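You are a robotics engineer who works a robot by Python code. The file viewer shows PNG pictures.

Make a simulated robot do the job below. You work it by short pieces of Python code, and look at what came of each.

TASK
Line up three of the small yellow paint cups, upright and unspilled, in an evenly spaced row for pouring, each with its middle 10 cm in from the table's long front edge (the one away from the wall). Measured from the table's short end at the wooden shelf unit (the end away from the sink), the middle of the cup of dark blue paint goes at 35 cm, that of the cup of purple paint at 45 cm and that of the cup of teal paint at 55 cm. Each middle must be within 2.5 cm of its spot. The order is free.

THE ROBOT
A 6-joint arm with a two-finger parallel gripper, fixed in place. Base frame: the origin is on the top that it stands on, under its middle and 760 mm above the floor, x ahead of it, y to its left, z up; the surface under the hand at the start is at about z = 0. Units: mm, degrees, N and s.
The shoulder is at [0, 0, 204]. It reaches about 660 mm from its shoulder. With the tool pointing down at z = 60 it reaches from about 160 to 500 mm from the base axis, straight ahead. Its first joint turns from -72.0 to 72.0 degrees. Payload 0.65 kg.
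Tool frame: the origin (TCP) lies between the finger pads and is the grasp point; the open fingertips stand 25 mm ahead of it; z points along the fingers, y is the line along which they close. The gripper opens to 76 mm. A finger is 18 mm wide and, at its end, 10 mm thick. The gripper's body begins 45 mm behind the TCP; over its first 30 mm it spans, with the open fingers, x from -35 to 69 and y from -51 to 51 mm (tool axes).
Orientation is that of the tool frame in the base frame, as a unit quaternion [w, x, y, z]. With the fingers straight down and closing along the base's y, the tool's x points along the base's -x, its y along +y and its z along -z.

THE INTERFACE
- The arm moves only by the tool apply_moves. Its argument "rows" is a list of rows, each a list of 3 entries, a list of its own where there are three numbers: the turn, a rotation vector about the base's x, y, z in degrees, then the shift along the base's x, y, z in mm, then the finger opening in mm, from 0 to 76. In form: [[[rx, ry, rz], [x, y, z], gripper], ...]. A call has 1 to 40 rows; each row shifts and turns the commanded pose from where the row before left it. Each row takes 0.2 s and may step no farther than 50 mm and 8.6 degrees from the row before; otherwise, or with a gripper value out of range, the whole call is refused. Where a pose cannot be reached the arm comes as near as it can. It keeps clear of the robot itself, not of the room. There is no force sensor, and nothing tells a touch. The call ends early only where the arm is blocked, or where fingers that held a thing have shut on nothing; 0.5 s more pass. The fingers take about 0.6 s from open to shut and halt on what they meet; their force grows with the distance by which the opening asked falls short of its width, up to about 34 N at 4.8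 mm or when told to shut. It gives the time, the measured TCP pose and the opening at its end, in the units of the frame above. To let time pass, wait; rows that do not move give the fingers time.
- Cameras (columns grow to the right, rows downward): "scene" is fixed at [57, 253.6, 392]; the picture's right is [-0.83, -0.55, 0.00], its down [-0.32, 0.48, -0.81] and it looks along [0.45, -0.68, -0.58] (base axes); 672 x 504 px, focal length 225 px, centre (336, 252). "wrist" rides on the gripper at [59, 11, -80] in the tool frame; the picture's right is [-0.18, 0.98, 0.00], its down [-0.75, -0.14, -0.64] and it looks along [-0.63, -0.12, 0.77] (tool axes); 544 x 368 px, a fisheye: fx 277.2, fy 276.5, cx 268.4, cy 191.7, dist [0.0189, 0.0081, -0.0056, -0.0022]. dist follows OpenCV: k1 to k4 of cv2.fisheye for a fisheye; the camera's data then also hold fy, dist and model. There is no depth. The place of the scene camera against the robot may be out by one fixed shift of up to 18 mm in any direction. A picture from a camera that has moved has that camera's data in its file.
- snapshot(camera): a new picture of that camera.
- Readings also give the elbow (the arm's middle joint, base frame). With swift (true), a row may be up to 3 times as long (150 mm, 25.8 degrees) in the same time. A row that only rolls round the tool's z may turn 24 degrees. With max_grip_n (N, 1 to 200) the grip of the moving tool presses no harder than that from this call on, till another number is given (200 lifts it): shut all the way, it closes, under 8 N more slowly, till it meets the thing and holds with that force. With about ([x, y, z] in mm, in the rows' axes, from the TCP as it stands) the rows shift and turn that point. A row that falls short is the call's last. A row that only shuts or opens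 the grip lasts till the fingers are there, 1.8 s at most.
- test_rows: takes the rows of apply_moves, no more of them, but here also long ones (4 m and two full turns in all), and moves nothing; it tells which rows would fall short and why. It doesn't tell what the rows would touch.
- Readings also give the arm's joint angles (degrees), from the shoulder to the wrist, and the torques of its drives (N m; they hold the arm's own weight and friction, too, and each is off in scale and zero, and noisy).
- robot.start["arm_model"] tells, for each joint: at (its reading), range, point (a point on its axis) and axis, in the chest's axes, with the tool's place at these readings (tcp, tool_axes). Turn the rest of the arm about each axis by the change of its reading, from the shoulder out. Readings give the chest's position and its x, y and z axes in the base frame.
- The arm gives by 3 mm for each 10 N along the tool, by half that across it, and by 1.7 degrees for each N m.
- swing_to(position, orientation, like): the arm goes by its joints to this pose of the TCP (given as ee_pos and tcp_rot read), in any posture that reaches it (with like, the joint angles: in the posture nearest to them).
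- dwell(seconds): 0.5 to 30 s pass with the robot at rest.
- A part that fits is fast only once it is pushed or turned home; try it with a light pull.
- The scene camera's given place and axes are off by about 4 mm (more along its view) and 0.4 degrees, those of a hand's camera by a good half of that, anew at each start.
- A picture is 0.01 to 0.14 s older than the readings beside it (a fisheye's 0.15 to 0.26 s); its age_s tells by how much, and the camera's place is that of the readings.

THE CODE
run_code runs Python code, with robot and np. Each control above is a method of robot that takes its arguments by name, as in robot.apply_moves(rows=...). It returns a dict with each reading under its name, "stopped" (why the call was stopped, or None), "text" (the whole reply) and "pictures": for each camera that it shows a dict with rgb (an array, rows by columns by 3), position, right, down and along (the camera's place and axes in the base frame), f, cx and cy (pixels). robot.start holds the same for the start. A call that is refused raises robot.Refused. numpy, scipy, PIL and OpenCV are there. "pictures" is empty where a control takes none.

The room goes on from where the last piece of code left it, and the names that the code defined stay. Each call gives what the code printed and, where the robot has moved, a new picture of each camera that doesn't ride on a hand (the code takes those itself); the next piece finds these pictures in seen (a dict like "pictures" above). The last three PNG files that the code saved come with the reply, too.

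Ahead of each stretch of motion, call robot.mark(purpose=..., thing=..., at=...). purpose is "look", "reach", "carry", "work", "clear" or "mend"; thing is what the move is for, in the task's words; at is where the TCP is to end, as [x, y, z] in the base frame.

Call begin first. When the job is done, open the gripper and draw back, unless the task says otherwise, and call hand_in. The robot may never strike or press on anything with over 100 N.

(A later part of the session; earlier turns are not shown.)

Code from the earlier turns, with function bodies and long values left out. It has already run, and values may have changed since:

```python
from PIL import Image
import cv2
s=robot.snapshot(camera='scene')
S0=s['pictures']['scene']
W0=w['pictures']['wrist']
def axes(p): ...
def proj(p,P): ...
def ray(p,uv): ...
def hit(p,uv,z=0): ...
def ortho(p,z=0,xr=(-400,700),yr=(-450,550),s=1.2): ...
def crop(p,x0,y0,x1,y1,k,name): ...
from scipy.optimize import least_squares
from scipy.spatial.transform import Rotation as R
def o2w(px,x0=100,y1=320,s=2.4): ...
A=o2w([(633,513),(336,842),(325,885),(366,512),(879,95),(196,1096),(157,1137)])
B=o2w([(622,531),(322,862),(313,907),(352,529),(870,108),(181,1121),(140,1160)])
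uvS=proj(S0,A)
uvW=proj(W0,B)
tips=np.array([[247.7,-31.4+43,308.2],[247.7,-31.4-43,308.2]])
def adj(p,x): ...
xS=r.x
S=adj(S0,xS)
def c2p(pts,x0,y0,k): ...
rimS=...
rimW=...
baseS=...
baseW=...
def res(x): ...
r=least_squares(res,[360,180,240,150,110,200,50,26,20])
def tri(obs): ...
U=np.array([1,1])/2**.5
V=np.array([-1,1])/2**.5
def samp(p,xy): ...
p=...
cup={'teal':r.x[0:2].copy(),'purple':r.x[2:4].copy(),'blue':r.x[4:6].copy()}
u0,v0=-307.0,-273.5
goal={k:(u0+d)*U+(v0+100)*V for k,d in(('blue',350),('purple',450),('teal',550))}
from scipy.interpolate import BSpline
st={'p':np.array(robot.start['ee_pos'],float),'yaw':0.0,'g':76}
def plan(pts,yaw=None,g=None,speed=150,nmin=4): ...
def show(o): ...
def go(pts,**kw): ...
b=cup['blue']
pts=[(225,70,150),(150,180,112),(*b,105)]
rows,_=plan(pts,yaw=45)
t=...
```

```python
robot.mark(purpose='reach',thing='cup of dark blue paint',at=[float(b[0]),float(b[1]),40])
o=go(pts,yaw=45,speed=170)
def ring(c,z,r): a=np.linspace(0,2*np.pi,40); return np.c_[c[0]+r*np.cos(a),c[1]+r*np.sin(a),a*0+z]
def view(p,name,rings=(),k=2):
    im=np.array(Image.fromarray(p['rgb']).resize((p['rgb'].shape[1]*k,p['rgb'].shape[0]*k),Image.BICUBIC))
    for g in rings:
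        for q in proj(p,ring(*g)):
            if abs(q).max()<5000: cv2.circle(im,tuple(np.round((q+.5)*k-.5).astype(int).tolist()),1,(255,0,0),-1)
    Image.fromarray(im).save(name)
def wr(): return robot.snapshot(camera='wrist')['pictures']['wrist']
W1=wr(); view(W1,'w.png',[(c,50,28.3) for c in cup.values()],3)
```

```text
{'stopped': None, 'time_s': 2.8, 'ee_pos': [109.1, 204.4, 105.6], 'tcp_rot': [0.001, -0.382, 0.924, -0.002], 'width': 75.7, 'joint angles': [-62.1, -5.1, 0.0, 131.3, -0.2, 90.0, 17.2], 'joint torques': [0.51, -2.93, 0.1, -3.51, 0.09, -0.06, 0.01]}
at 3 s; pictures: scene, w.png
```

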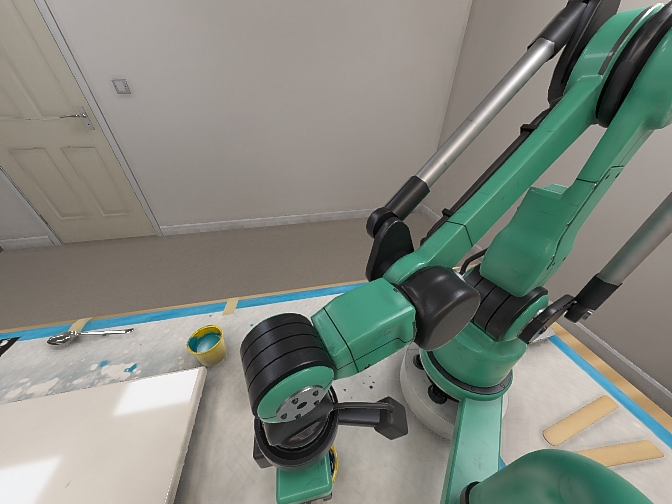

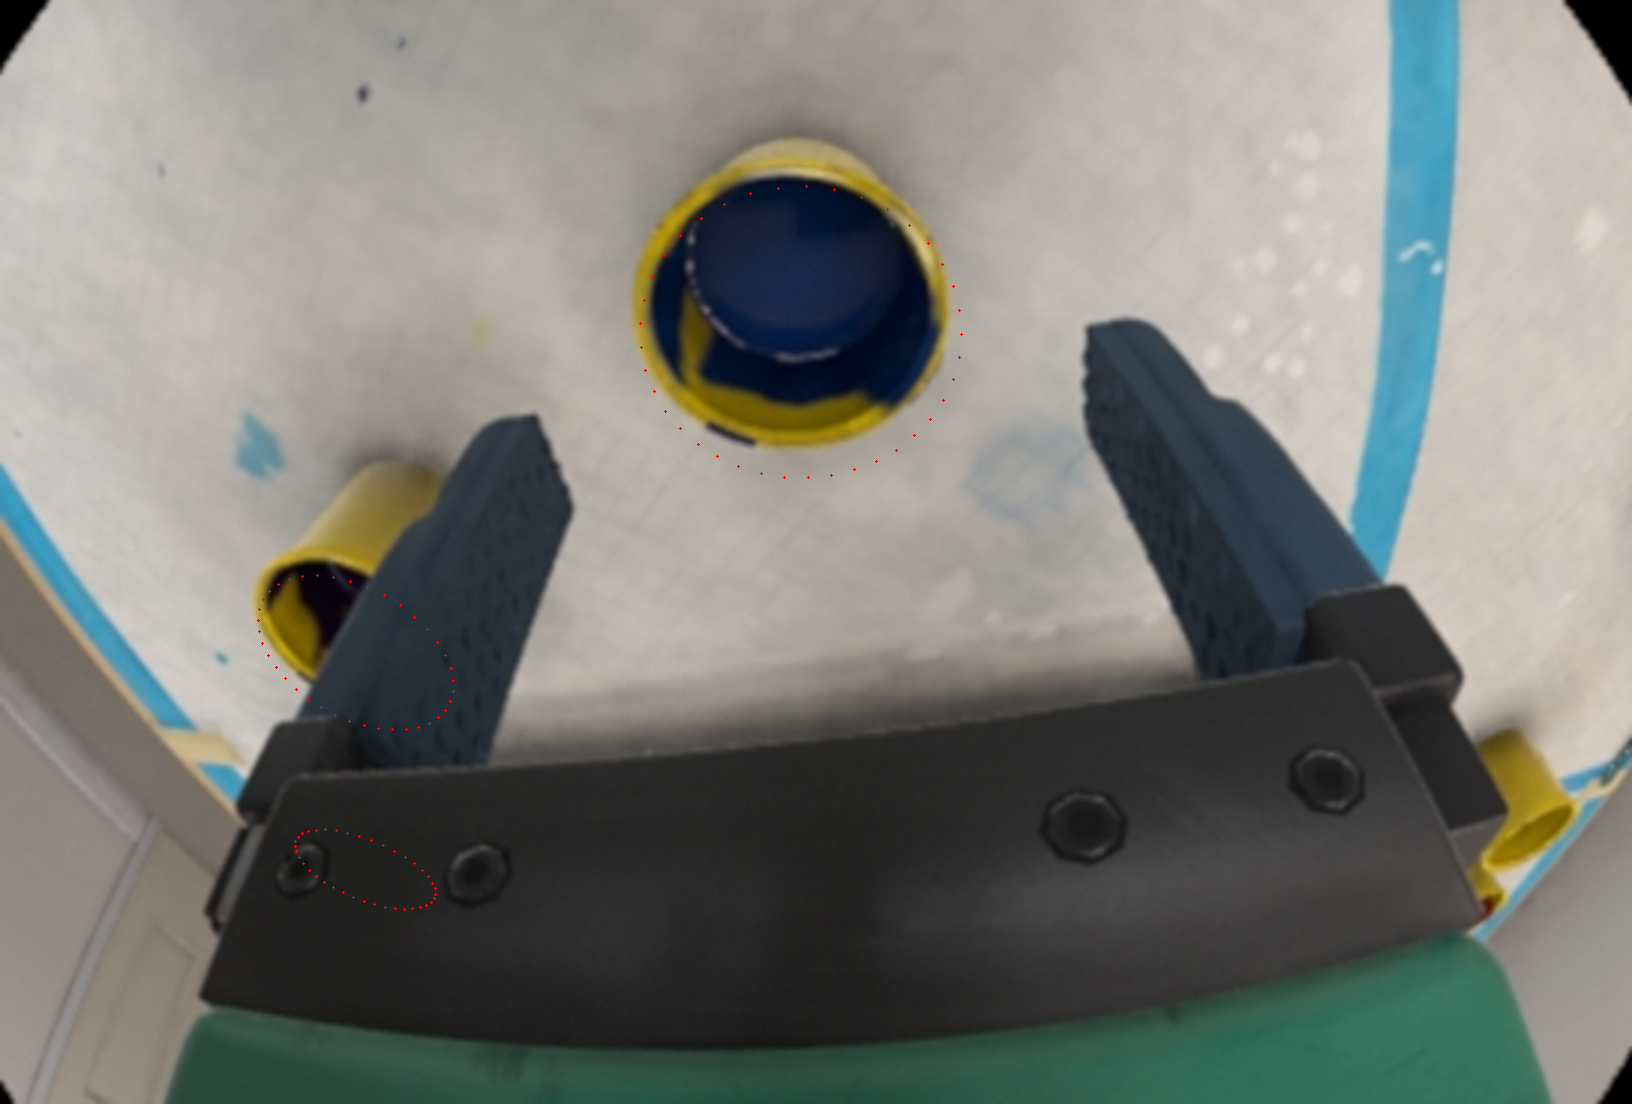

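```python
def adjW(p,x):
    A_=axes(p); return adj(p,np.r_[x[:3]@A_,x[3:6]@A_])
def pose(o): q=o['tcp_rot']; return np.array(o['ee_pos']),R.from_quat([*q[1:],q[0]])
feat=[[('S',uvS[i]),('W0',uvW[i])] for i in range(7)]
feat[0].append(('W1',c2p((222,658),0,0,3))); feat[3].append(('W1',c2p((259,448),0,0,3)))
for a,c in(((92,513),(363,93)),((56,503),(402,43)),((195,636),(161,171)),((191,388),(481,330))):
    feat.append([('S',proj(S0,o2w([a]))[0]),('W1',c2p(c,0,0,3))])
Ws={'W0':W0,'W1':W1}
rims=[('S',k,v) for k,v in rimS.items()]+[('W0',k,v) for k,v in rimW.items()]
bases=[('S',k,v) for k,v in baseS.items()]+[('W0',k,v) for k,v in baseW.items()]
rims+=[('W1','blue',c2p([(632,300),(657,228),(715,177),(790,158),(870,177),(925,228),(949,300),(930,375),(870,430),(795,448),(700,425),(650,370)],0,0,3)),('W1','purple',c2p([(253,600),(275,558),(320,545),(365,560),(275,655)],0,0,3))]
bases+=[('W1','blue',c2p([(795,138),(750,150),(845,150)],0,0,3)),('W1','purple',c2p([(395,461),(365,469),(430,468)],0,0,3))]
p1,R1=pose(o)
ft=p1+R1.apply([[9,-37.85,25],[9,37.85,25],[-9,-37.85,25],[-9,37.85,25]])
print((proj(W1,ft)+.5)*3)
def cams(x):
    C={k:adjW(v,x[6:12]) for k,v in Ws.items()}; C['S']=adj(S0,x[:6]); return C
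def res(x):
    C=cams(x); c={'teal':x[12:14],'purple':x[14:16],'blue':x[16:18]}; h,r_,rb,z0=x[18:22]; o=[]
    for f in feat:
        P=np.array([hit(C[k],uv,z0)[:2] for k,uv in f]); o+=list(((P-P.mean(0))/0.5).ravel())
    for L,z,rr in((rims,h,r_),(bases,z0,rb)):
        for n,k,v in L: o+=list((np.linalg.norm(hit(C[n],v,z)[:,:2]-c[k],axis=1)-rr)/1.0)
    return np.r_[o,x[:3]/10,x[3:6]/.3,x[6:9]/2,x[9:12]/.25,z0/1.5]
rb_=least_squares(res,np.r_[xS,np.zeros(6),r.x,0]); X=rb_.x; print(X.round(2),rb_.fun.std())
C=cams(X); print((proj(C['W1'],ft)+.5)*3)
view(C['W1'],'w.png',[(X[i:i+2],X[18],X[19]) for i in(12,14,16)]+[(X[i:i+2],X[21],X[20]) for i in(14,16)],3)
```

```text
[[ 536.10206452  421.72427284]
 [1058.6784879   332.9034327 ]
 [ 576.20912125  518.27272465]
 [1061.33380656  442.52578923]]
[-5.3900e+00 -9.2100e+00  4.2600e+00 -2.6000e-01  2.8000e-01  7.0000e-02
 -2.3600e+00  2.9900e+00  2.1000e-01  2.0000e-02 -2.4000e-01 -4.7000e-01
  3.6546e+02  1.7589e+02  2.4333e+02  1.4895e+02  1.1053e+02  1.9899e+02
  4.8860e+01  2.8290e+01  2.1730e+01 -1.0800e+00] 0.6439457145984427
[[ 556.53437498  399.28329906]
 [1079.58395421  315.40558603]
 [ 594.59795934  497.69391329]
 [1080.70254124  425.65237748]]
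at 3 s; pictures: w.png
```

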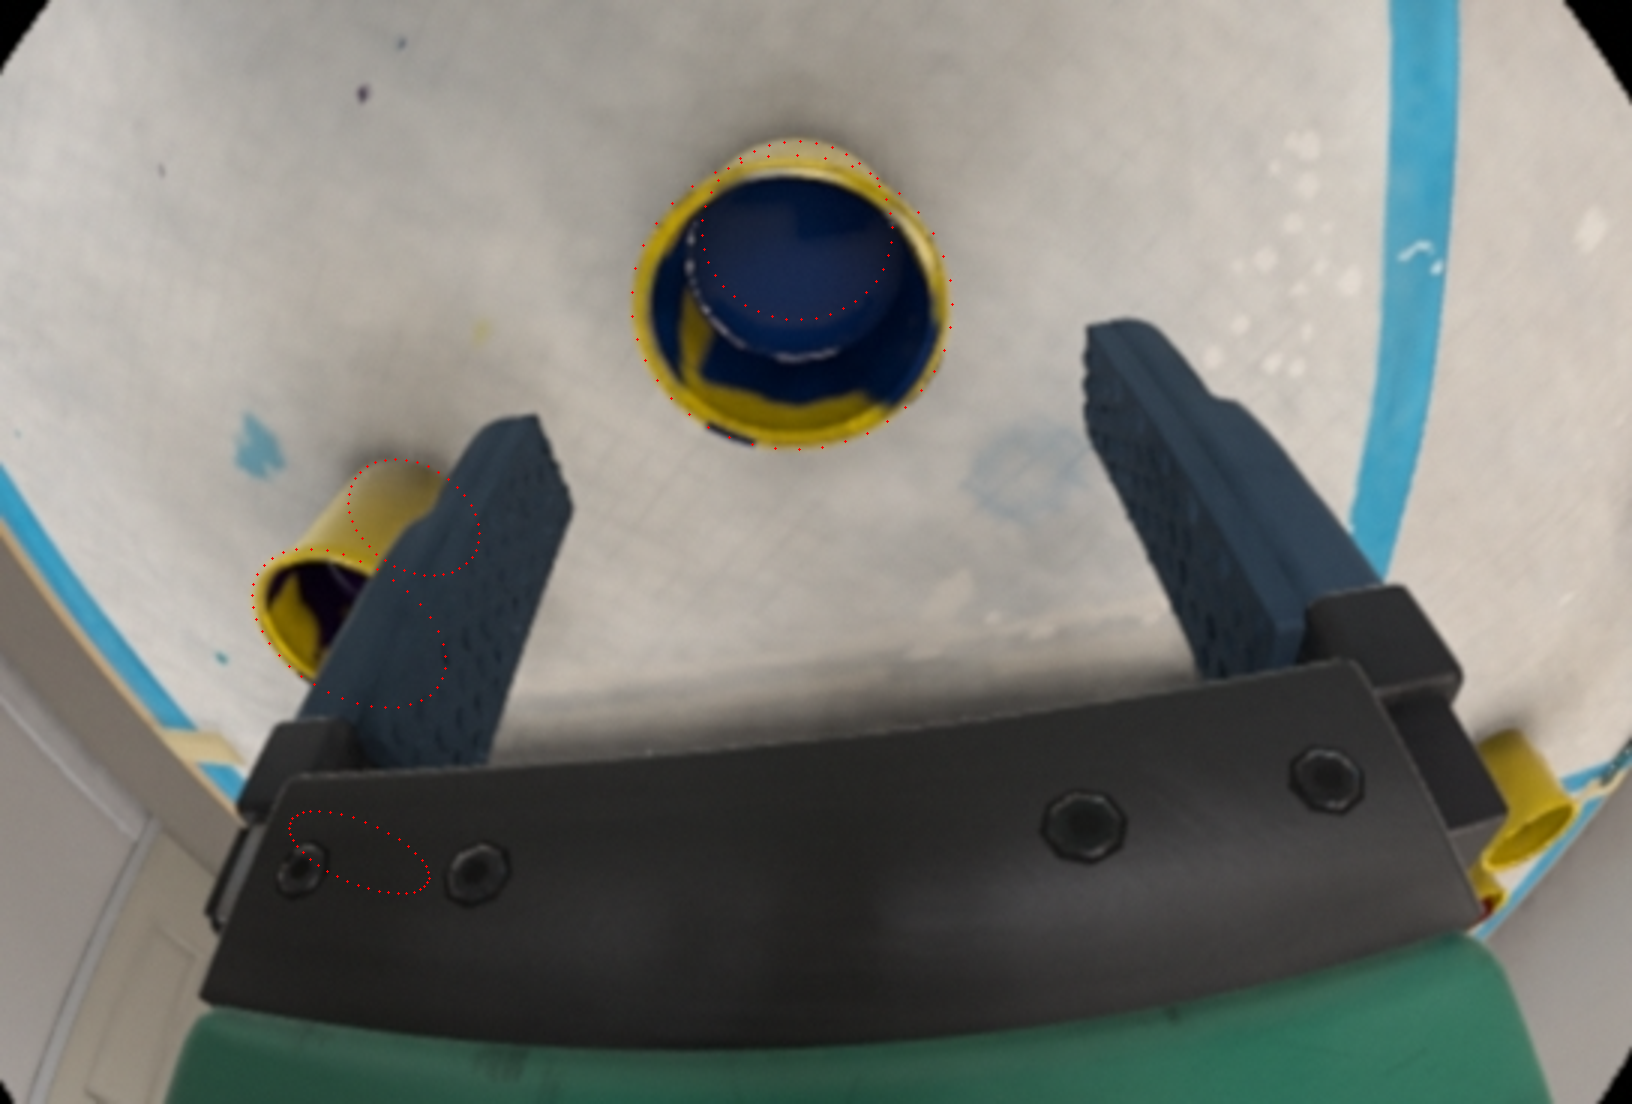

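```python
fm=np.array([(ft[0]+ft[1])/2,(ft[2]+ft[3])/2])
fobs=c2p([(537,415),(1088,326),(574,508),(1086,428)],0,0,3)
def res2(x):
    F=p1+R1.apply([[9,-x[22],x[23]],[9,x[22],x[23]],[-9,-x[22],x[23]],[-9,x[22],x[23]]])
    return np.r_[res(x),((proj(adjW(W1,x[6:12]),F)-fobs)/1.0).ravel(),(x[22]-38)/2,(x[23]-25)/1]
rb_=least_squares(res2,np.r_[X[:22],38,25]); X=rb_.x; np.set_printoptions(suppress=True); print(X.round(2),rb_.fun.std())
cup={'teal':X[12:14].copy(),'purple':X[14:16].copy(),'blue':X[16:18].copy()}; b=cup['blue']
assert np.linalg.norm(b-[110,199])<3
robot.mark(purpose='reach',thing='cup of dark blue paint',at=[float(b[0]),float(b[1]),38])
def grasp(pts,**kw):
    rows,new=plan(pts,**kw); rows.append([[0,0,0],[0,0,0],0]); new['g']=0
    o=robot.apply_moves(rows=rows,max_grip_n=7); st.update(new); show(o); return o
o=grasp([(*b,85),(*b,38)],speed=70)
W2=wr(); view(adjW(W2,X[6:12]),'w.png',[(b,X[18],X[19])],2)
```

```text
[ -6.98  -9.23   3.34  -0.31   0.29   0.17  -1.26   1.74  -0.23   0.08
  -0.25  -0.63 363.04 176.39 241.3  149.3  108.71 198.91  48.89  28.2
  21.71  -0.87  40.11  24.97] 0.6670709151913241
{'stopped': None, 'time_s': 6.3, 'ee_pos': [109.2, 199.5, 37.9], 'tcp_rot': [0.001, -0.382, 0.924, 0.0], 'width': 53.2, 'joint angles': [-61.5, 18.4, 0.0, 161.3, -0.1, 90.0, 16.7], 'joint torques': [0.15, -4.22, -0.07, -2.31, -0.01, 0.0, 0.0]}
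at 6 s; pictures: scene, w.png
```

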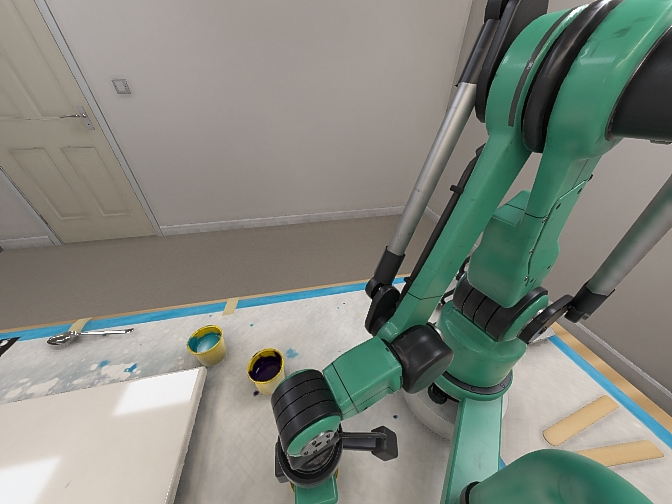

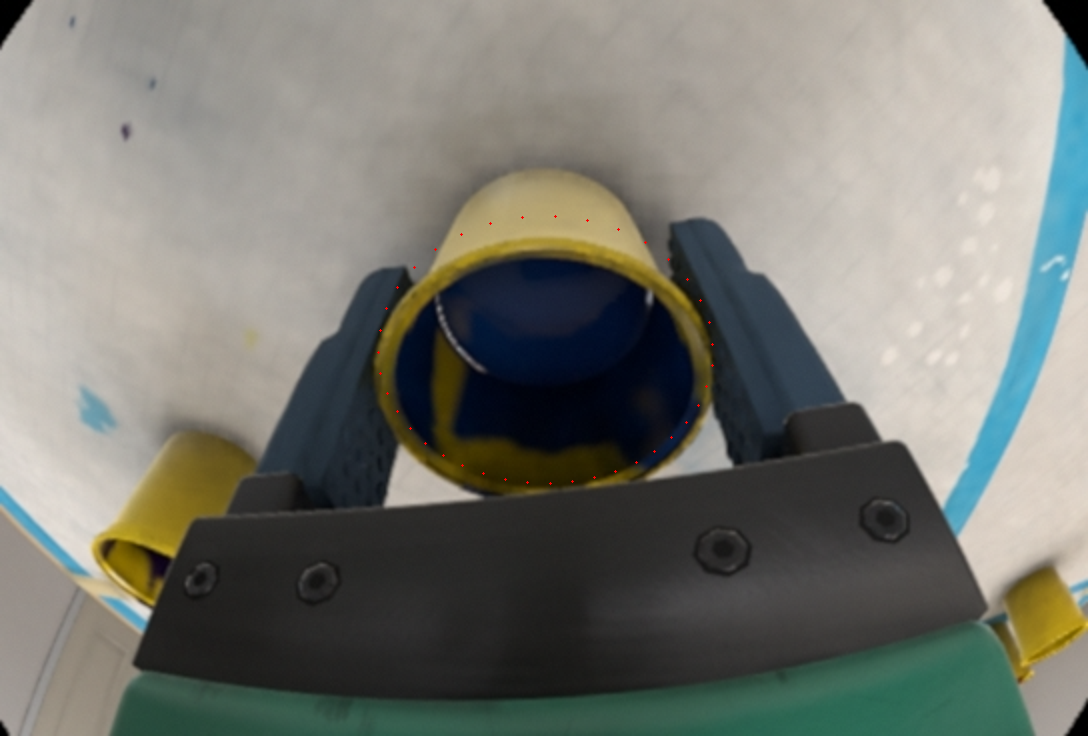

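```python
def edges(C):
    for nm in ('S','W0'):
      out=[]
      for u in (70,130,200,270,330):
        vs=np.arange(-290,-268,.25); c=np.mean([samp(C[nm],(u+du)*U+vs[:,None]*V)[:,0] for du in range(-10,11)],0)
        g=np.convolve(np.gradient(c),np.ones(7),'same'); out.append(vs[g.argmax()])
      print(nm,out)
    out=[]
    for v in (-95,-80,0,40,80):
        us=np.arange(-325,-298,.25); c=np.mean([samp(C['S'],(v+dv)*V+us[:,None]*U)[:,0] for dv in range(-5,6)],0)
        g=np.convolve(np.gradient(c),np.ones(7),'same'); out.append(us[g.argmax()])
    print('end',out)
C=cams(X); edges(C)
# base plate's foot as a check of the fit
bp=hit(C['S'],proj(S,o2w([(715,98),(770,96),(820,106),(860,127),(895,165)],-350,120,2.2)))
print(np.linalg.norm(bp[:,:2],axis=1))
u0,v0=-310.0,-275.5
goal={k:(u0+d)*U+(v0+100)*V for k,d in(('blue',350),('purple',450),('teal',550))}; print(goal)
g_=goal['blue']-2*U
pts=[(*b,80),(170,110,82),(192,0,82),(*g_,78),(*g_,37.5)]
rows,_=plan(pts,speed=95); print(len(rows),robot.test_rows(rows=rows)['text'])
```

```text
S [np.float64(-275.25), np.float64(-275.0), np.float64(-274.5), np.float64(-274.25), np.float64(-274.0)]
W0 [np.float64(-279.0), np.float64(-278.75), np.float64(-278.5), np.float64(-277.75), np.float64(-278.0)]
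end [np.float64(-314.25), np.float64(-314.5), np.float64(-315.0), np.float64(-315.5), np.float64(-316.0)]
[73.87939448 70.22548932 69.32380915 69.12867344 68.34626605]
{'blue': array([152.38151135, -95.81296885]), 'purple': array([223.09218946, -25.10229073]), 'teal': array([293.80286758,  45.60838739])}
20 every row is in reach
at 6 s; pictures: scene
```

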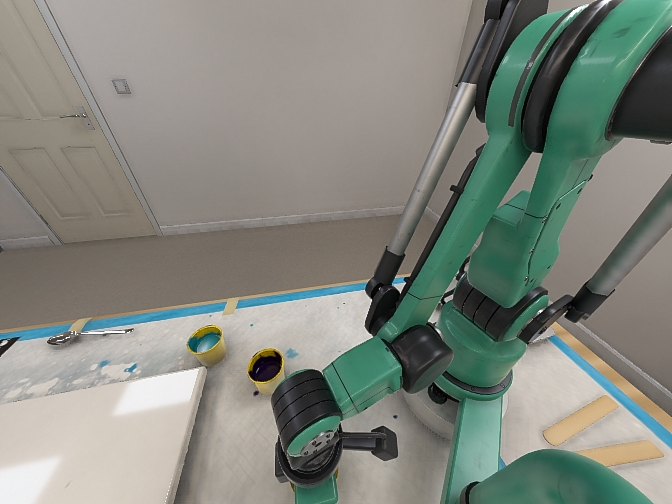

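```python
u0,v0=-311.0,-276.5
goal={k:(u0+d)*U+(v0+100)*V for k,d in(('blue',350),('purple',450),('teal',550))}
g_=goal['blue']-2*U
robot.mark(purpose='carry',thing='cup of dark blue paint',at=[float(g_[0]),float(g_[1]),37.5])
o=go([(*b,82),(168,108,84),(192,0,82),(*g_,78),(*g_,37.3)],speed=90)
W3=wr(); view(adjW(W3,X[6:12]),'w.png',[(goal['blue'],X[18],X[19])],2)
```

```text
{'stopped': None, 'time_s': 11.0, 'ee_pos': [151.3, -100.0, 39.6], 'tcp_rot': [0.001, -0.382, 0.924, 0.0], 'width': 53.2, 'joint angles': [33.2, 10.4, 0.0, 167.0, 0.0, 89.9, -78.0], 'joint torques': [-0.05, -3.07, -0.02, -1.89, -0.03, 0.01, 0.04]}
at 11 s; pictures: scene, w.png
```

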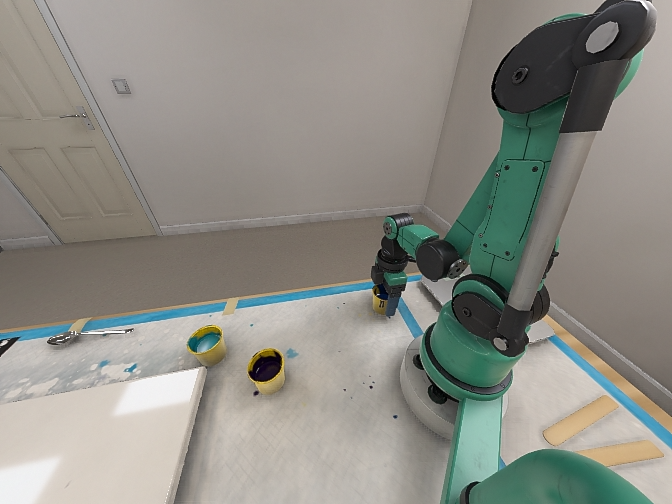

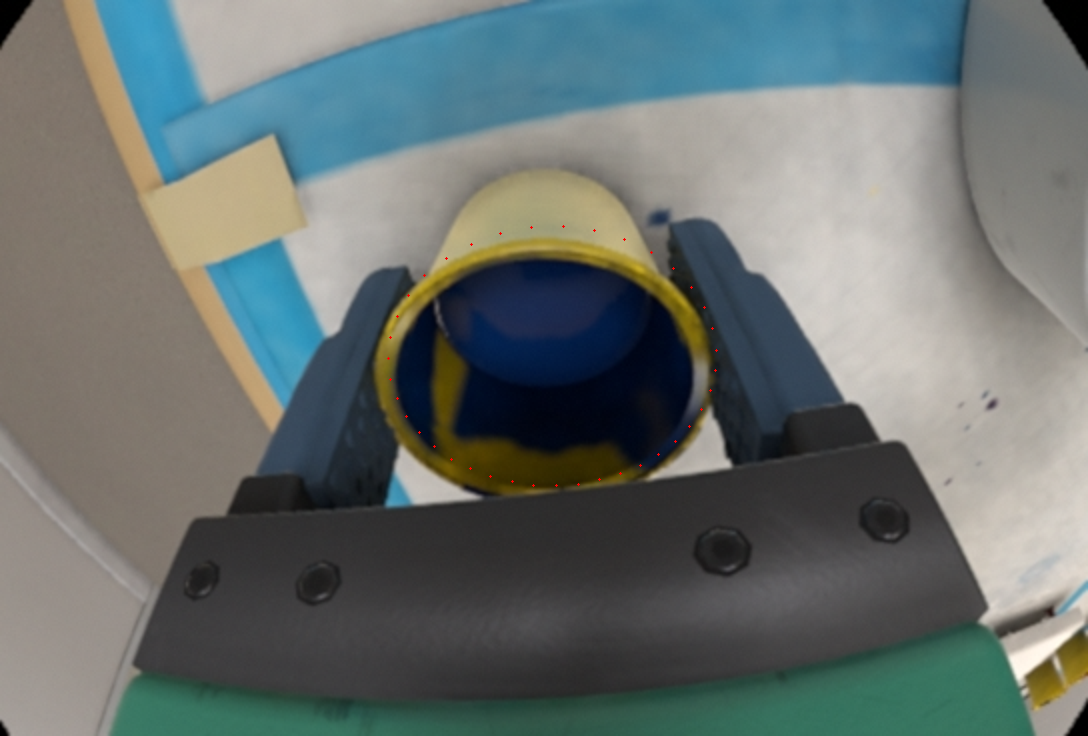

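```python
print(o['text']); print(st)
rad=np.array([151.3,-100,0]);rad/=np.linalg.norm(rad); ax=np.cross([0,0,1],rad)
for dx,tl,dz in((4,1.5,0),(4,1.5,-2),(4,1.5,-4),(0,0,-2),(0,0,-4),(0,0,-8)):
    print(dx,tl,dz,robot.test_rows(rows=[[(ax*tl).tolist(),[dx,0,dz],0]])['text'])
Image.fromarray(ortho(adjW(W3,X[6:12]),xr=(0,300),yr=(-250,100),s=3)).save('o1.png')
Image.fromarray(ortho(C['S'],xr=(0,300),yr=(-250,100),s=3)).save('o2.png')
```

```text
time_s: 11.0
ee_pos: [151.3, -100.0, 39.6]
tcp_rot: [0.001, -0.382, 0.924, 0.0]
width: 53.2
joint angles: [33.2, 10.4, 0.0, 167.0, 0.0, 89.9, -78.0]
joint torques: [-0.05, -3.07, -0.02, -1.89, -0.03, 0.01, 0.04]
elbow: [30.2, -19.0, 400.7]
joints allow a turn about the tool's z of: [0.0, 0.0]
chest position: [-0.7, 0.0, 203.4]
chest axes: [[1.0, 0.0, 0.0], [0.0, 1.0, 0.0], [0.0, 0.0, 1.0]]
{'p': array([150.96729778, -98.64139598,  37.3       ]), 'yaw': 45, 'g': 0}
4 1.5 0 every row is in reach
4 1.5 -2 would fall short: row 1 (row 1: joint 3 at its end (1 is at the shoulder); short by 6.0 mm and 1.0 degrees; no clear posture reaches the last pose from here; it does with the tool turned by [0.0, 15.0, 0.0] degrees about the base axes)
4 1.5 -4 would fall short: row 1 (row 1: joint 3 at its end (1 is at the shoulder); short by 7.0 mm and 1.0 degrees; no clear posture reaches the last pose from here; it does with the tool turned by [0.0, 15.0, 0.0] degrees about the base axes)
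0 0 -2 would fall short: row 1 (row 1: joint 3 at its end (1 is at the shoulder); short by 4.0 mm and 0.0 degrees; no clear posture reaches the last pose from here; it does with the tool turned by [0.0, 15.0, 0.0] degrees about the base axes)
0 0 -4 would fall short: row 1 (row 1: joint 3 at its end (1 is at the shoulder); short by 6.0 mm and 0.0 degrees; no clear posture reaches the last pose from here; it does with the tool turned by [11.0, 11.0, 0.0] degrees about the base axes)
0 0 -8 would fall short: row 1 (row 1: joint 3 at its end (1 is at the shoulder); short by 10.0 mm and 0.0 degrees; no clear posture reaches the last pose from here)
at 11 s; pictures: scene, o1.png, o2.png
```

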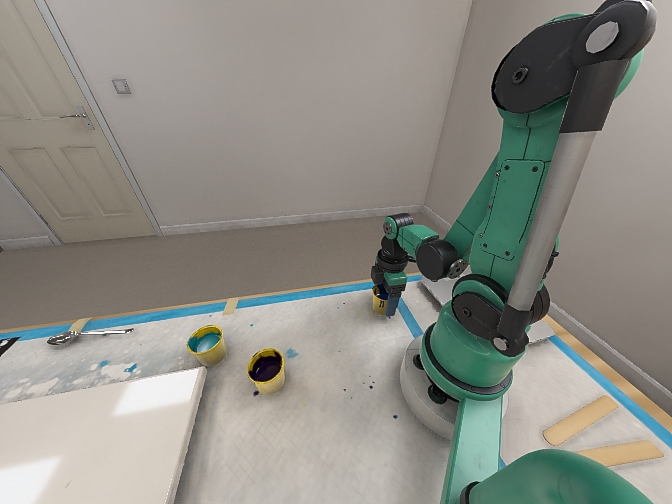

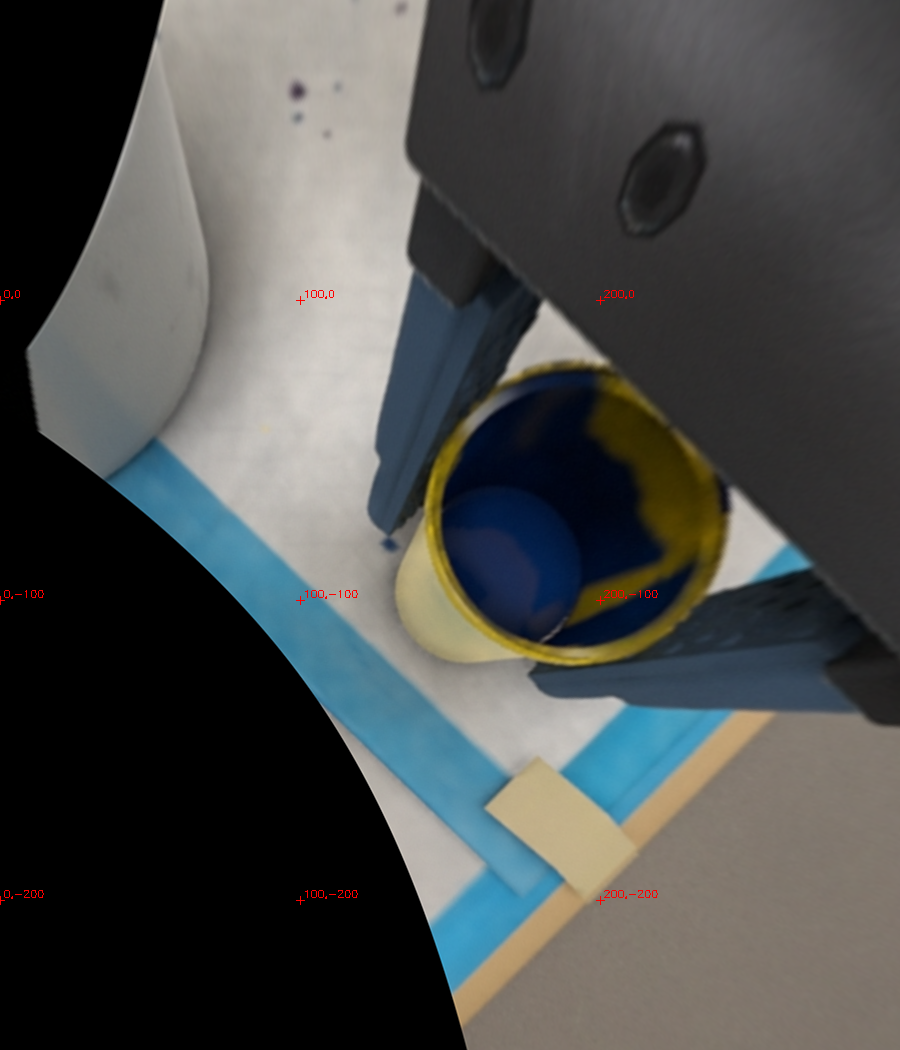

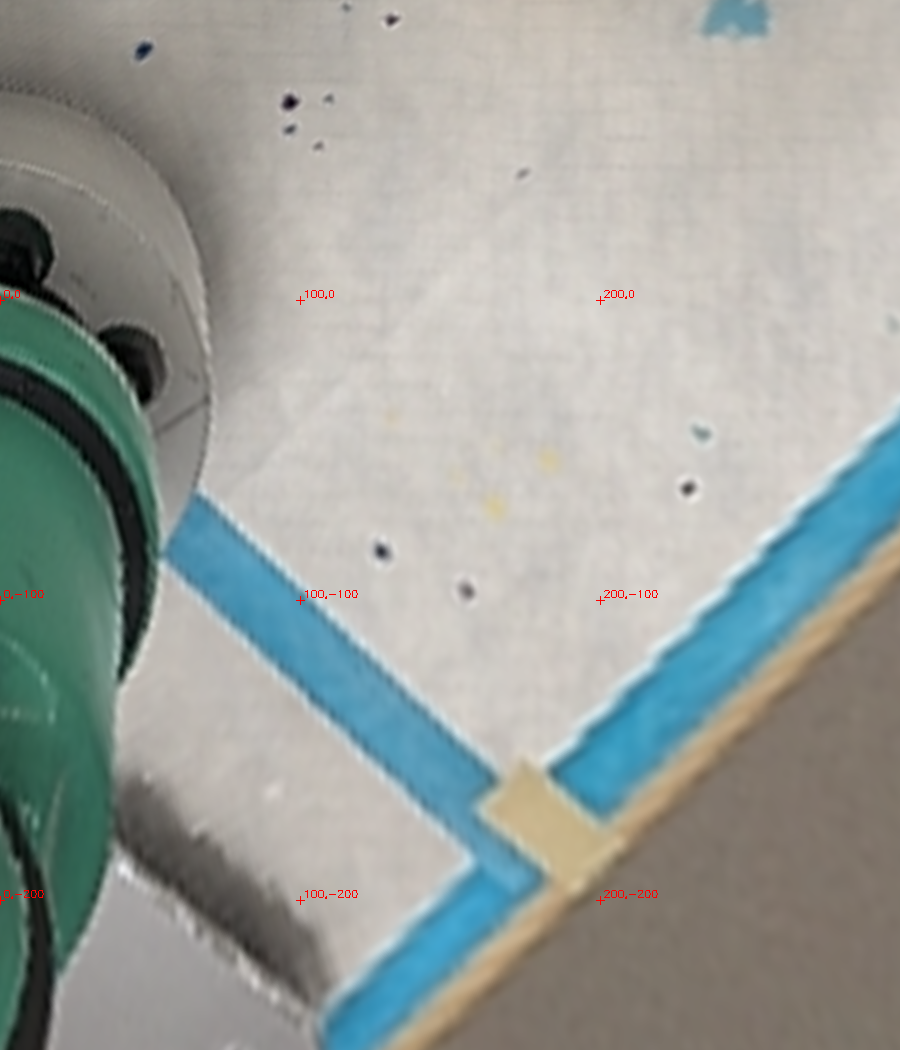

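```python
robot.mark(purpose='carry',thing='cup of dark blue paint',at=[153.5,-99.6,37.5])
o=robot.apply_moves(rows=[[(ax*0.95).tolist(),[1.25,-0.5,0.15],0]]*2); st['p']=st['p']+[2.5,-1,0.3]; show(o)
assert o['ee_pos'][2]<38.9
robot.mark(purpose='clear',thing='cup of dark blue paint',at=[153.5,-99.6,100])
o=robot.apply_moves(rows=[[[0,0,0],[0,0,0],76]]); st['g']=76; show(o)
W4=wr(); view(adjW(W4,X[6:12]),'w4.png',[(goal['blue'],X[18],X[19])],2)
c=cup['purple']+[1.5,1.5]
robot.mark(purpose='reach',thing='cup of purple paint',at=[float(c[0]),float(c[1]),38])
p=st['p']; rows,new=plan([(p[0],p[1],75),(p[0],p[1],118),(c[0]-15,c[1]-45,120),(*c,100)],yaw=0,speed=140)
# keep the heading till the fingers are above the rim; take the lean out on the way
n=len(rows); s=np.diff((1-np.cos(np.linspace(0,np.pi,n-3+1)))/2)
for i in range(n): rows[i][0]=(-ax*1.9*[0,.4,.6][i]).tolist() if i<3 else [0,0,float(-45*s[i-3])]
o=robot.apply_moves(rows=rows); st.update(new); show(o)
W5=wr(); view(adjW(W5,X[6:12]),'w5.png',[(c,X[18],27.5),(cup['teal']+1.5,X[18],27.5)],3)
```

```text
{'stopped': None, 'time_s': 11.8, 'ee_pos': [154.9, -99.5, 39.6], 'tcp_rot': [-0.01, -0.381, 0.924, 0.013], 'width': 53.2, 'joint angles': [32.7, 12.4, 0.0, 166.6, 0.0, 91.9, -77.5], 'joint torques': [0.15, -3.28, -0.02, -2.01, -0.02, -0.06, -0.01]}
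Traceback (most recent call last):
  File "code13", line 3, in <module>
    assert o['ee_pos'][2]<38.9
           ^^^^^^^^^^^^^^^^^^^
AssertionError
at 12 s; pictures: scene
```

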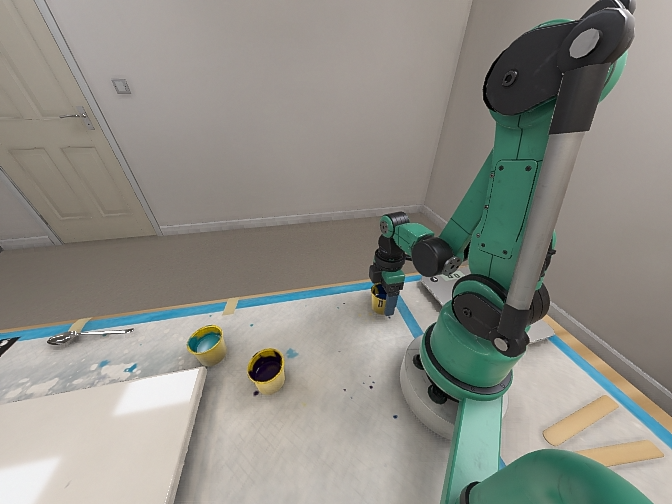

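```python
W4=wr()
im=np.hstack([w_['rgb'][60:260,170:380] for w_ in (W2,W3,W4)]); Image.fromarray(im).resize((1890,600),Image.BICUBIC).save('c.png')
for w_ in (W2,W3,W4):
    a=w_['rgb'][:,268:280].astype(float).mean(1); y=(a[:,0]+a[:,1])/2-a[:,2]
    print(y[80:90].round(),a[116:130,0].round())
print(robot.test_rows(rows=[[[0,0,0],[0,0,-1.5],0]])['text'])
```

```text
[ 9.  9. 10. 15. 23. 32. 37. 40. 41. 42.] [194. 193. 186. 173. 168. 168. 166. 159. 141. 108.  91.  86.  68.  34.]
[ 8.  7.  9. 13. 21. 29. 35. 38. 39. 40.] [161. 163. 164. 163. 163. 167. 172. 176. 168. 135. 113. 107.  90.  58.]
[ 9.  9. 10. 14. 23. 32. 39. 42. 43. 44.] [173. 174. 174. 173. 173. 176. 182. 188. 179. 142. 115. 106.  91.  59.]
every row is in reach
at 12 s; pictures: scene, c.png
```

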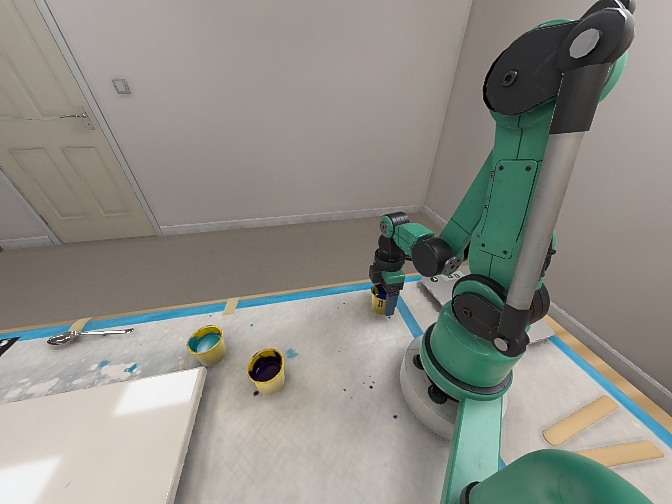

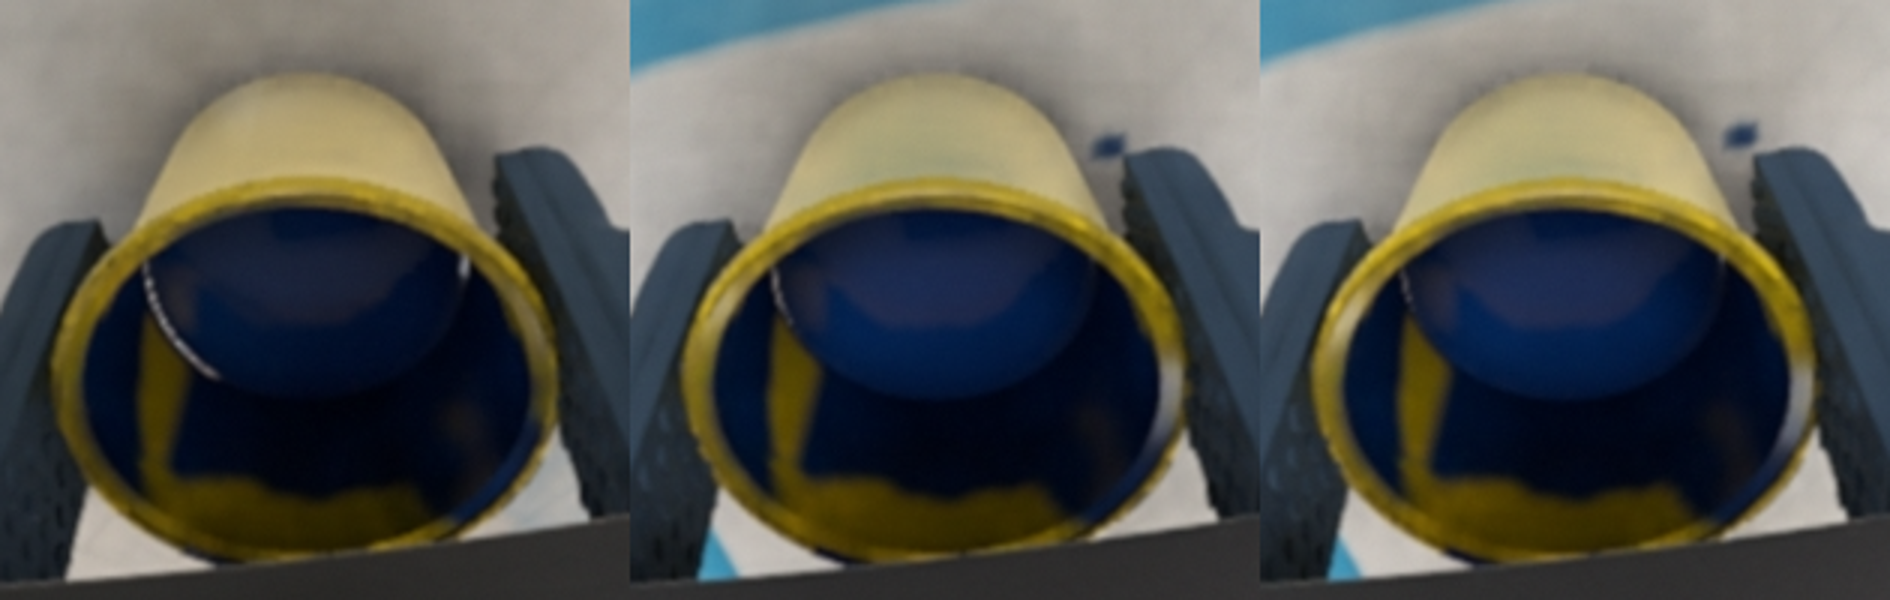

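```python
robot.mark(purpose='clear',thing='cup of dark blue paint',at=[154.5,-99.6,100])
o=robot.apply_moves(rows=[[[0,0,0],[0,0,-1.3],0],[[0,0,0],[0,0,0],76]]); st['g']=76; show(o)
assert o['width']>72
st['p']=np.array(o['ee_pos'])
W4=wr(); view(adjW(W4,X[6:12]),'w4.png',[(goal['blue'],X[18],X[19])],2)
c=cup['purple']+[1.5,1.5]
robot.mark(purpose='reach',thing='cup of purple paint',at=[float(c[0]),float(c[1]),38])
p=st['p']; rows,new=plan([(p[0],p[1],75),(p[0],p[1],118),(c[0]-15,c[1]-45,120),(*c,100)],yaw=0,speed=140)
n=len(rows); s=np.diff((1-np.cos(np.linspace(0,np.pi,n-3+1)))/2)
for i in range(n): rows[i][0]=(-ax*1.9*[0,.4,.6][i]).tolist() if i<3 else [0,0,float(-45*s[i-3])]
o=robot.apply_moves(rows=rows); st.update(new); show(o); print(st)
W5=wr(); view(adjW(W5,X[6:12]),'w5.png',[(c,X[18],27.5),(cup['teal']+1.5,X[18],27.5)],3)
```

```text
{'stopped': None, 'time_s': 12.6, 'ee_pos': [154.9, -99.6, 39.6], 'tcp_rot': [-0.01, -0.383, 0.923, 0.014], 'width': 76.1, 'joint angles': [32.7, 12.3, 0.0, 166.6, 0.0, 91.9, -77.8], 'joint torques': [0.11, -3.03, 0.0, -1.6, -0.04, 0.04, 0.02]}
{'stopped': None, 'time_s': 15.2, 'ee_pos': [241.7, 152.1, 96.6], 'tcp_rot': [0.0, -0.001, 1.0, 0.001], 'width': 76.1, 'joint angles': [-32.1, 11.6, 0.0, 133.5, 0.1, 89.9, 32.1], 'joint torques': [0.17, -4.81, 0.11, -3.15, 0.08, -0.09, 0.0]}
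{'p': array([242.80191466, 150.80477861, 100.        ]), 'yaw': 0, 'g': 76}
at 15 s; pictures: scene, w4.png, w5.png
```

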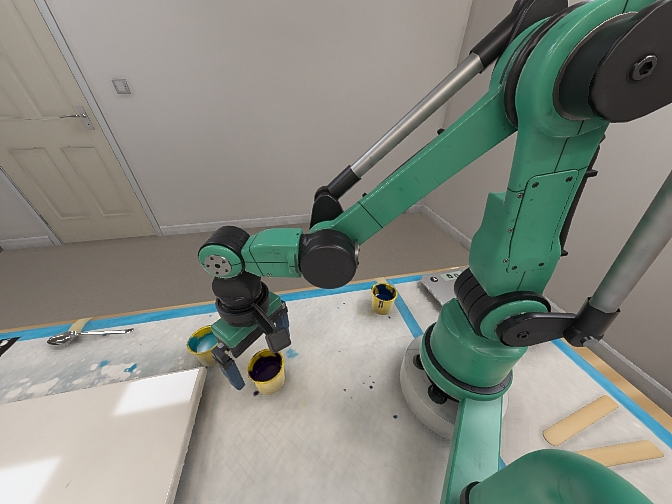

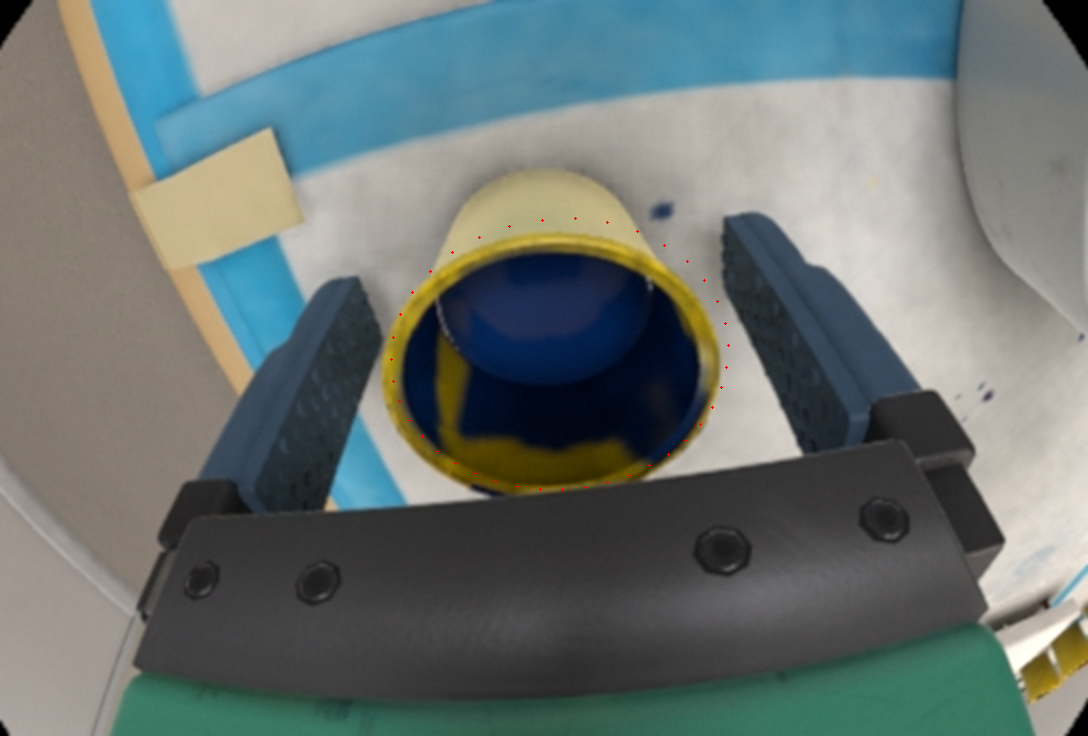

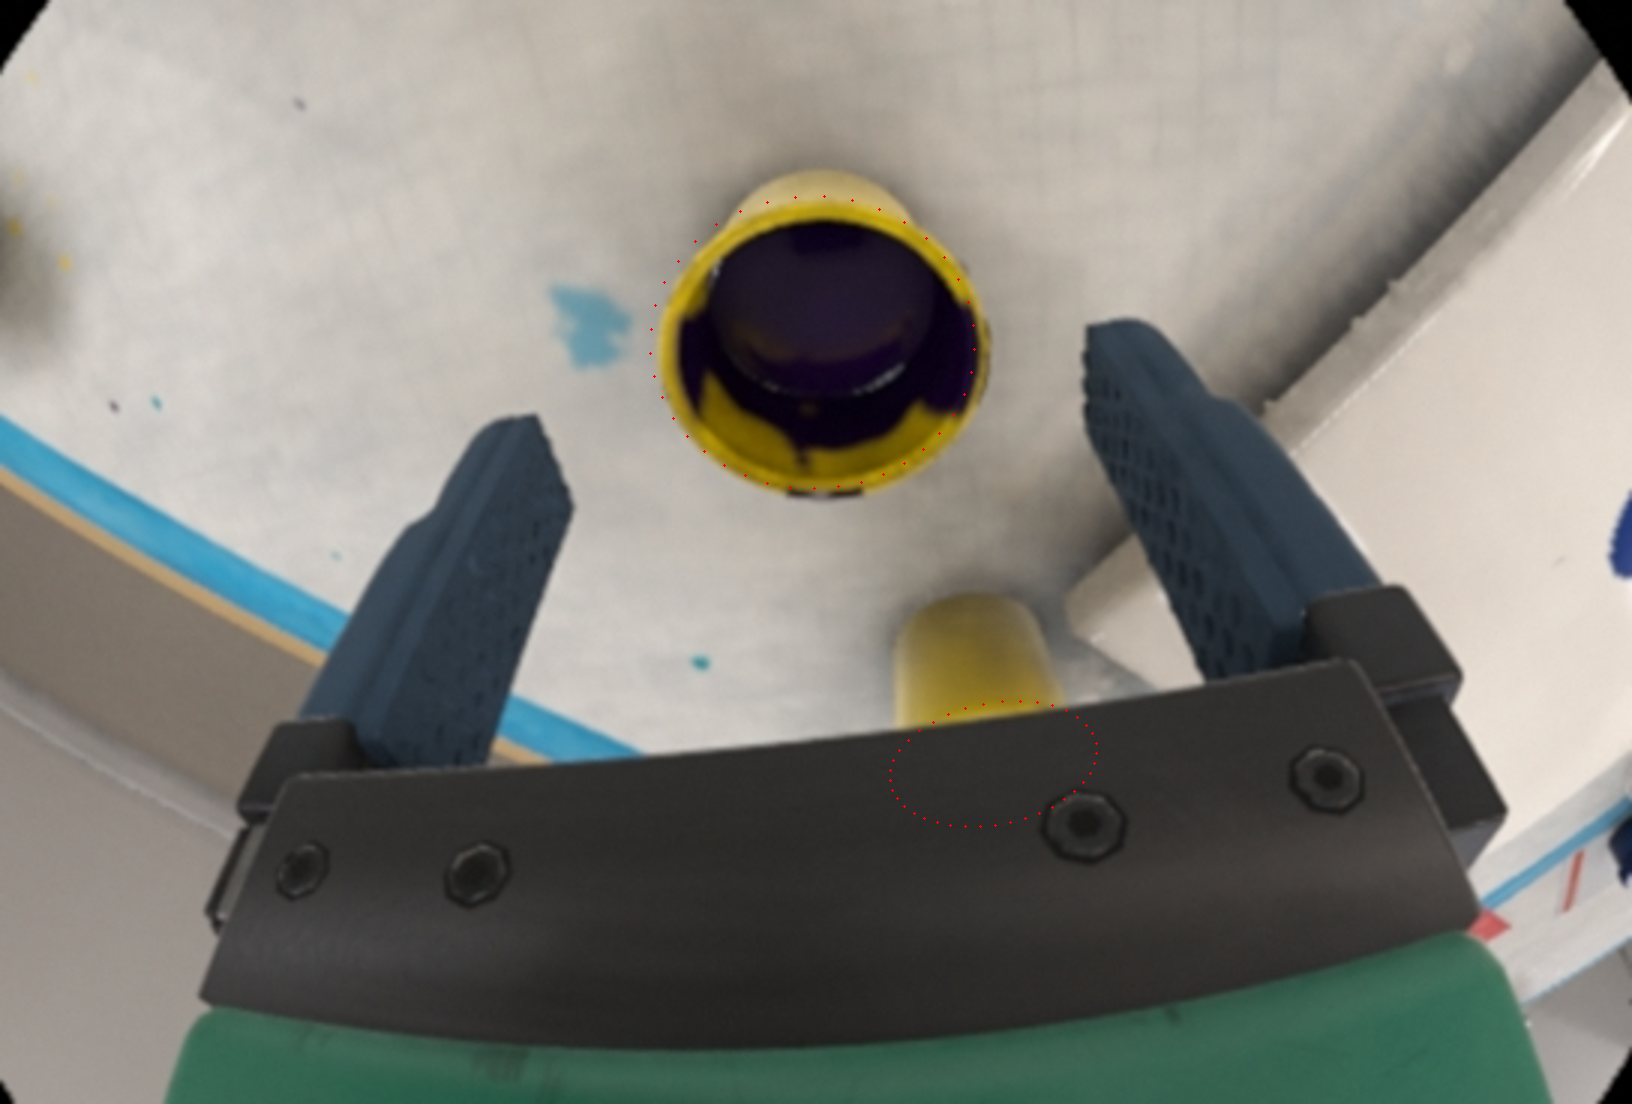

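```python
st['p']=st['p']+[-1.4,0,-3.3]
def fitc(p,uv,z):
    P=hit(p,uv,z)[:,:2]; f=least_squares(lambda x:np.linalg.norm(P-x[:2],axis=1)-x[2],[*P.mean(0),27]); return f.x
f=fitc(adjW(W5,X[6:12]),c2p([(660,345),(685,273),(745,220),(825,202),(905,222),(962,272),(987,345),(965,420),(905,473),(825,494),(735,474),(680,420)],0,0,3),49); print(f)
c=f[:2]
robot.mark(purpose='reach',thing='cup of purple paint',at=[float(c[0]),float(c[1]),38])
o=grasp([(*c,80),(*c,38)],speed=70)
W6=wr(); view(adjW(W6,X[6:12]),'w.png',[(c,49,27.5)],2)
```

```text
[244.285227   152.4319216   27.72747566]
{'stopped': None, 'time_s': 18.5, 'ee_pos': [244.2, 152.4, 39.2], 'tcp_rot': [0.0, -0.002, 1.0, 0.001], 'width': 53.5, 'joint angles': [-32.1, 27.9, 0.0, 151.7, 0.2, 89.9, 31.9], 'joint torques': [0.17, -4.92, -0.07, -2.61, -0.03, -0.03, -0.01]}
at 19 s; pictures: scene, w.png
```

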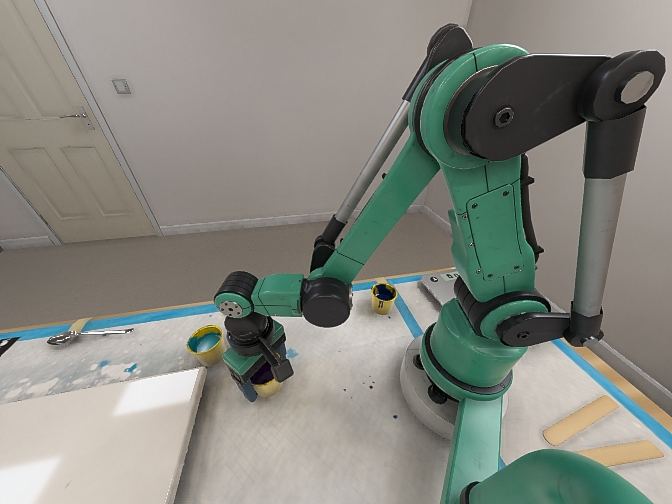

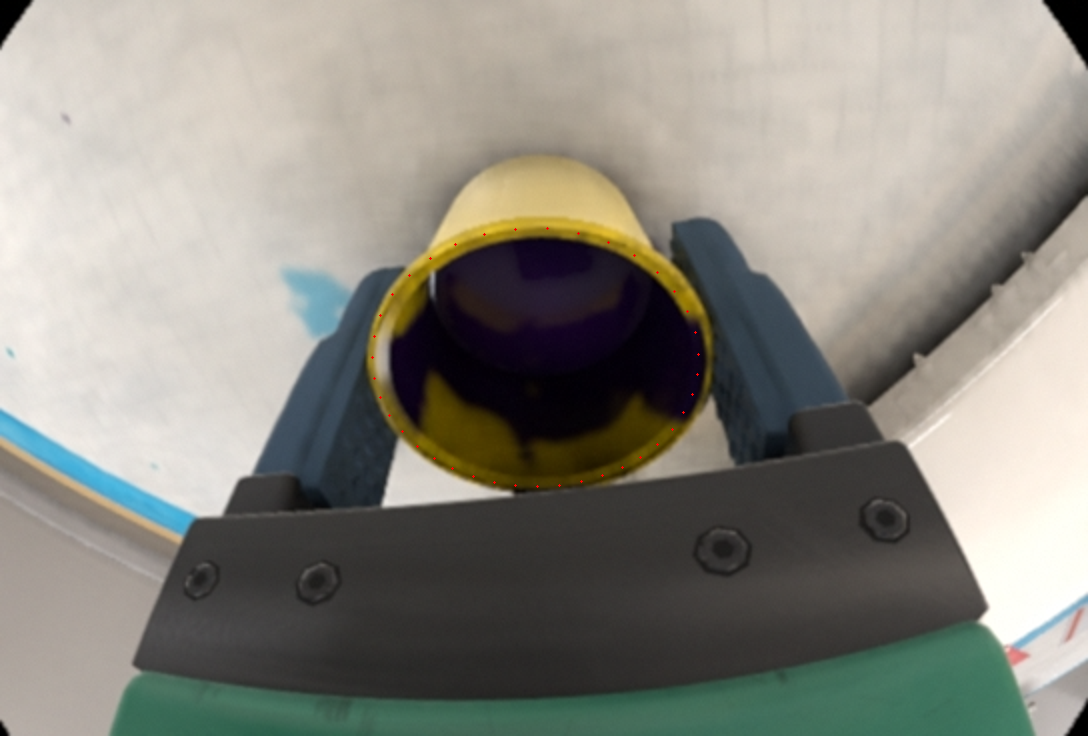

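```python
u0,v0=-310.0,-279.0
goal={k:(u0+d)*U+(v0+100)*V for k,d in(('blue',350),('purple',450),('teal',550))}
g_=goal['purple']
pts=[(*c,80),((c[0]+g_[0])/2,(c[1]+g_[1])/2,80),(*g_,78),(*g_,38)]
t=robot.test_rows(rows=plan(pts,speed=80)[0])['text']; print(t); assert 'every row' in t
robot.mark(purpose='carry',thing='cup of purple paint',at=[float(g_[0]),float(g_[1]),38.5])
o=go(pts,speed=80)
W7=wr(); view(adjW(W7,X[6:12]),'w.png',[(goal['purple'],49,27.5),(goal['blue'],49,27.5)],2)
```

```text
every row is in reach
{'stopped': None, 'time_s': 21.8, 'ee_pos': [227.4, -27.5, 38.1], 'tcp_rot': [0.0, -0.002, 1.0, 0.001], 'width': 53.5, 'joint angles': [7.0, 18.4, 0.0, 161.1, 0.2, 90.0, -7.1], 'joint torques': [-0.33, -4.3, -0.05, -2.21, 0.01, 0.09, 0.0]}
at 22 s; pictures: scene, w.png
```

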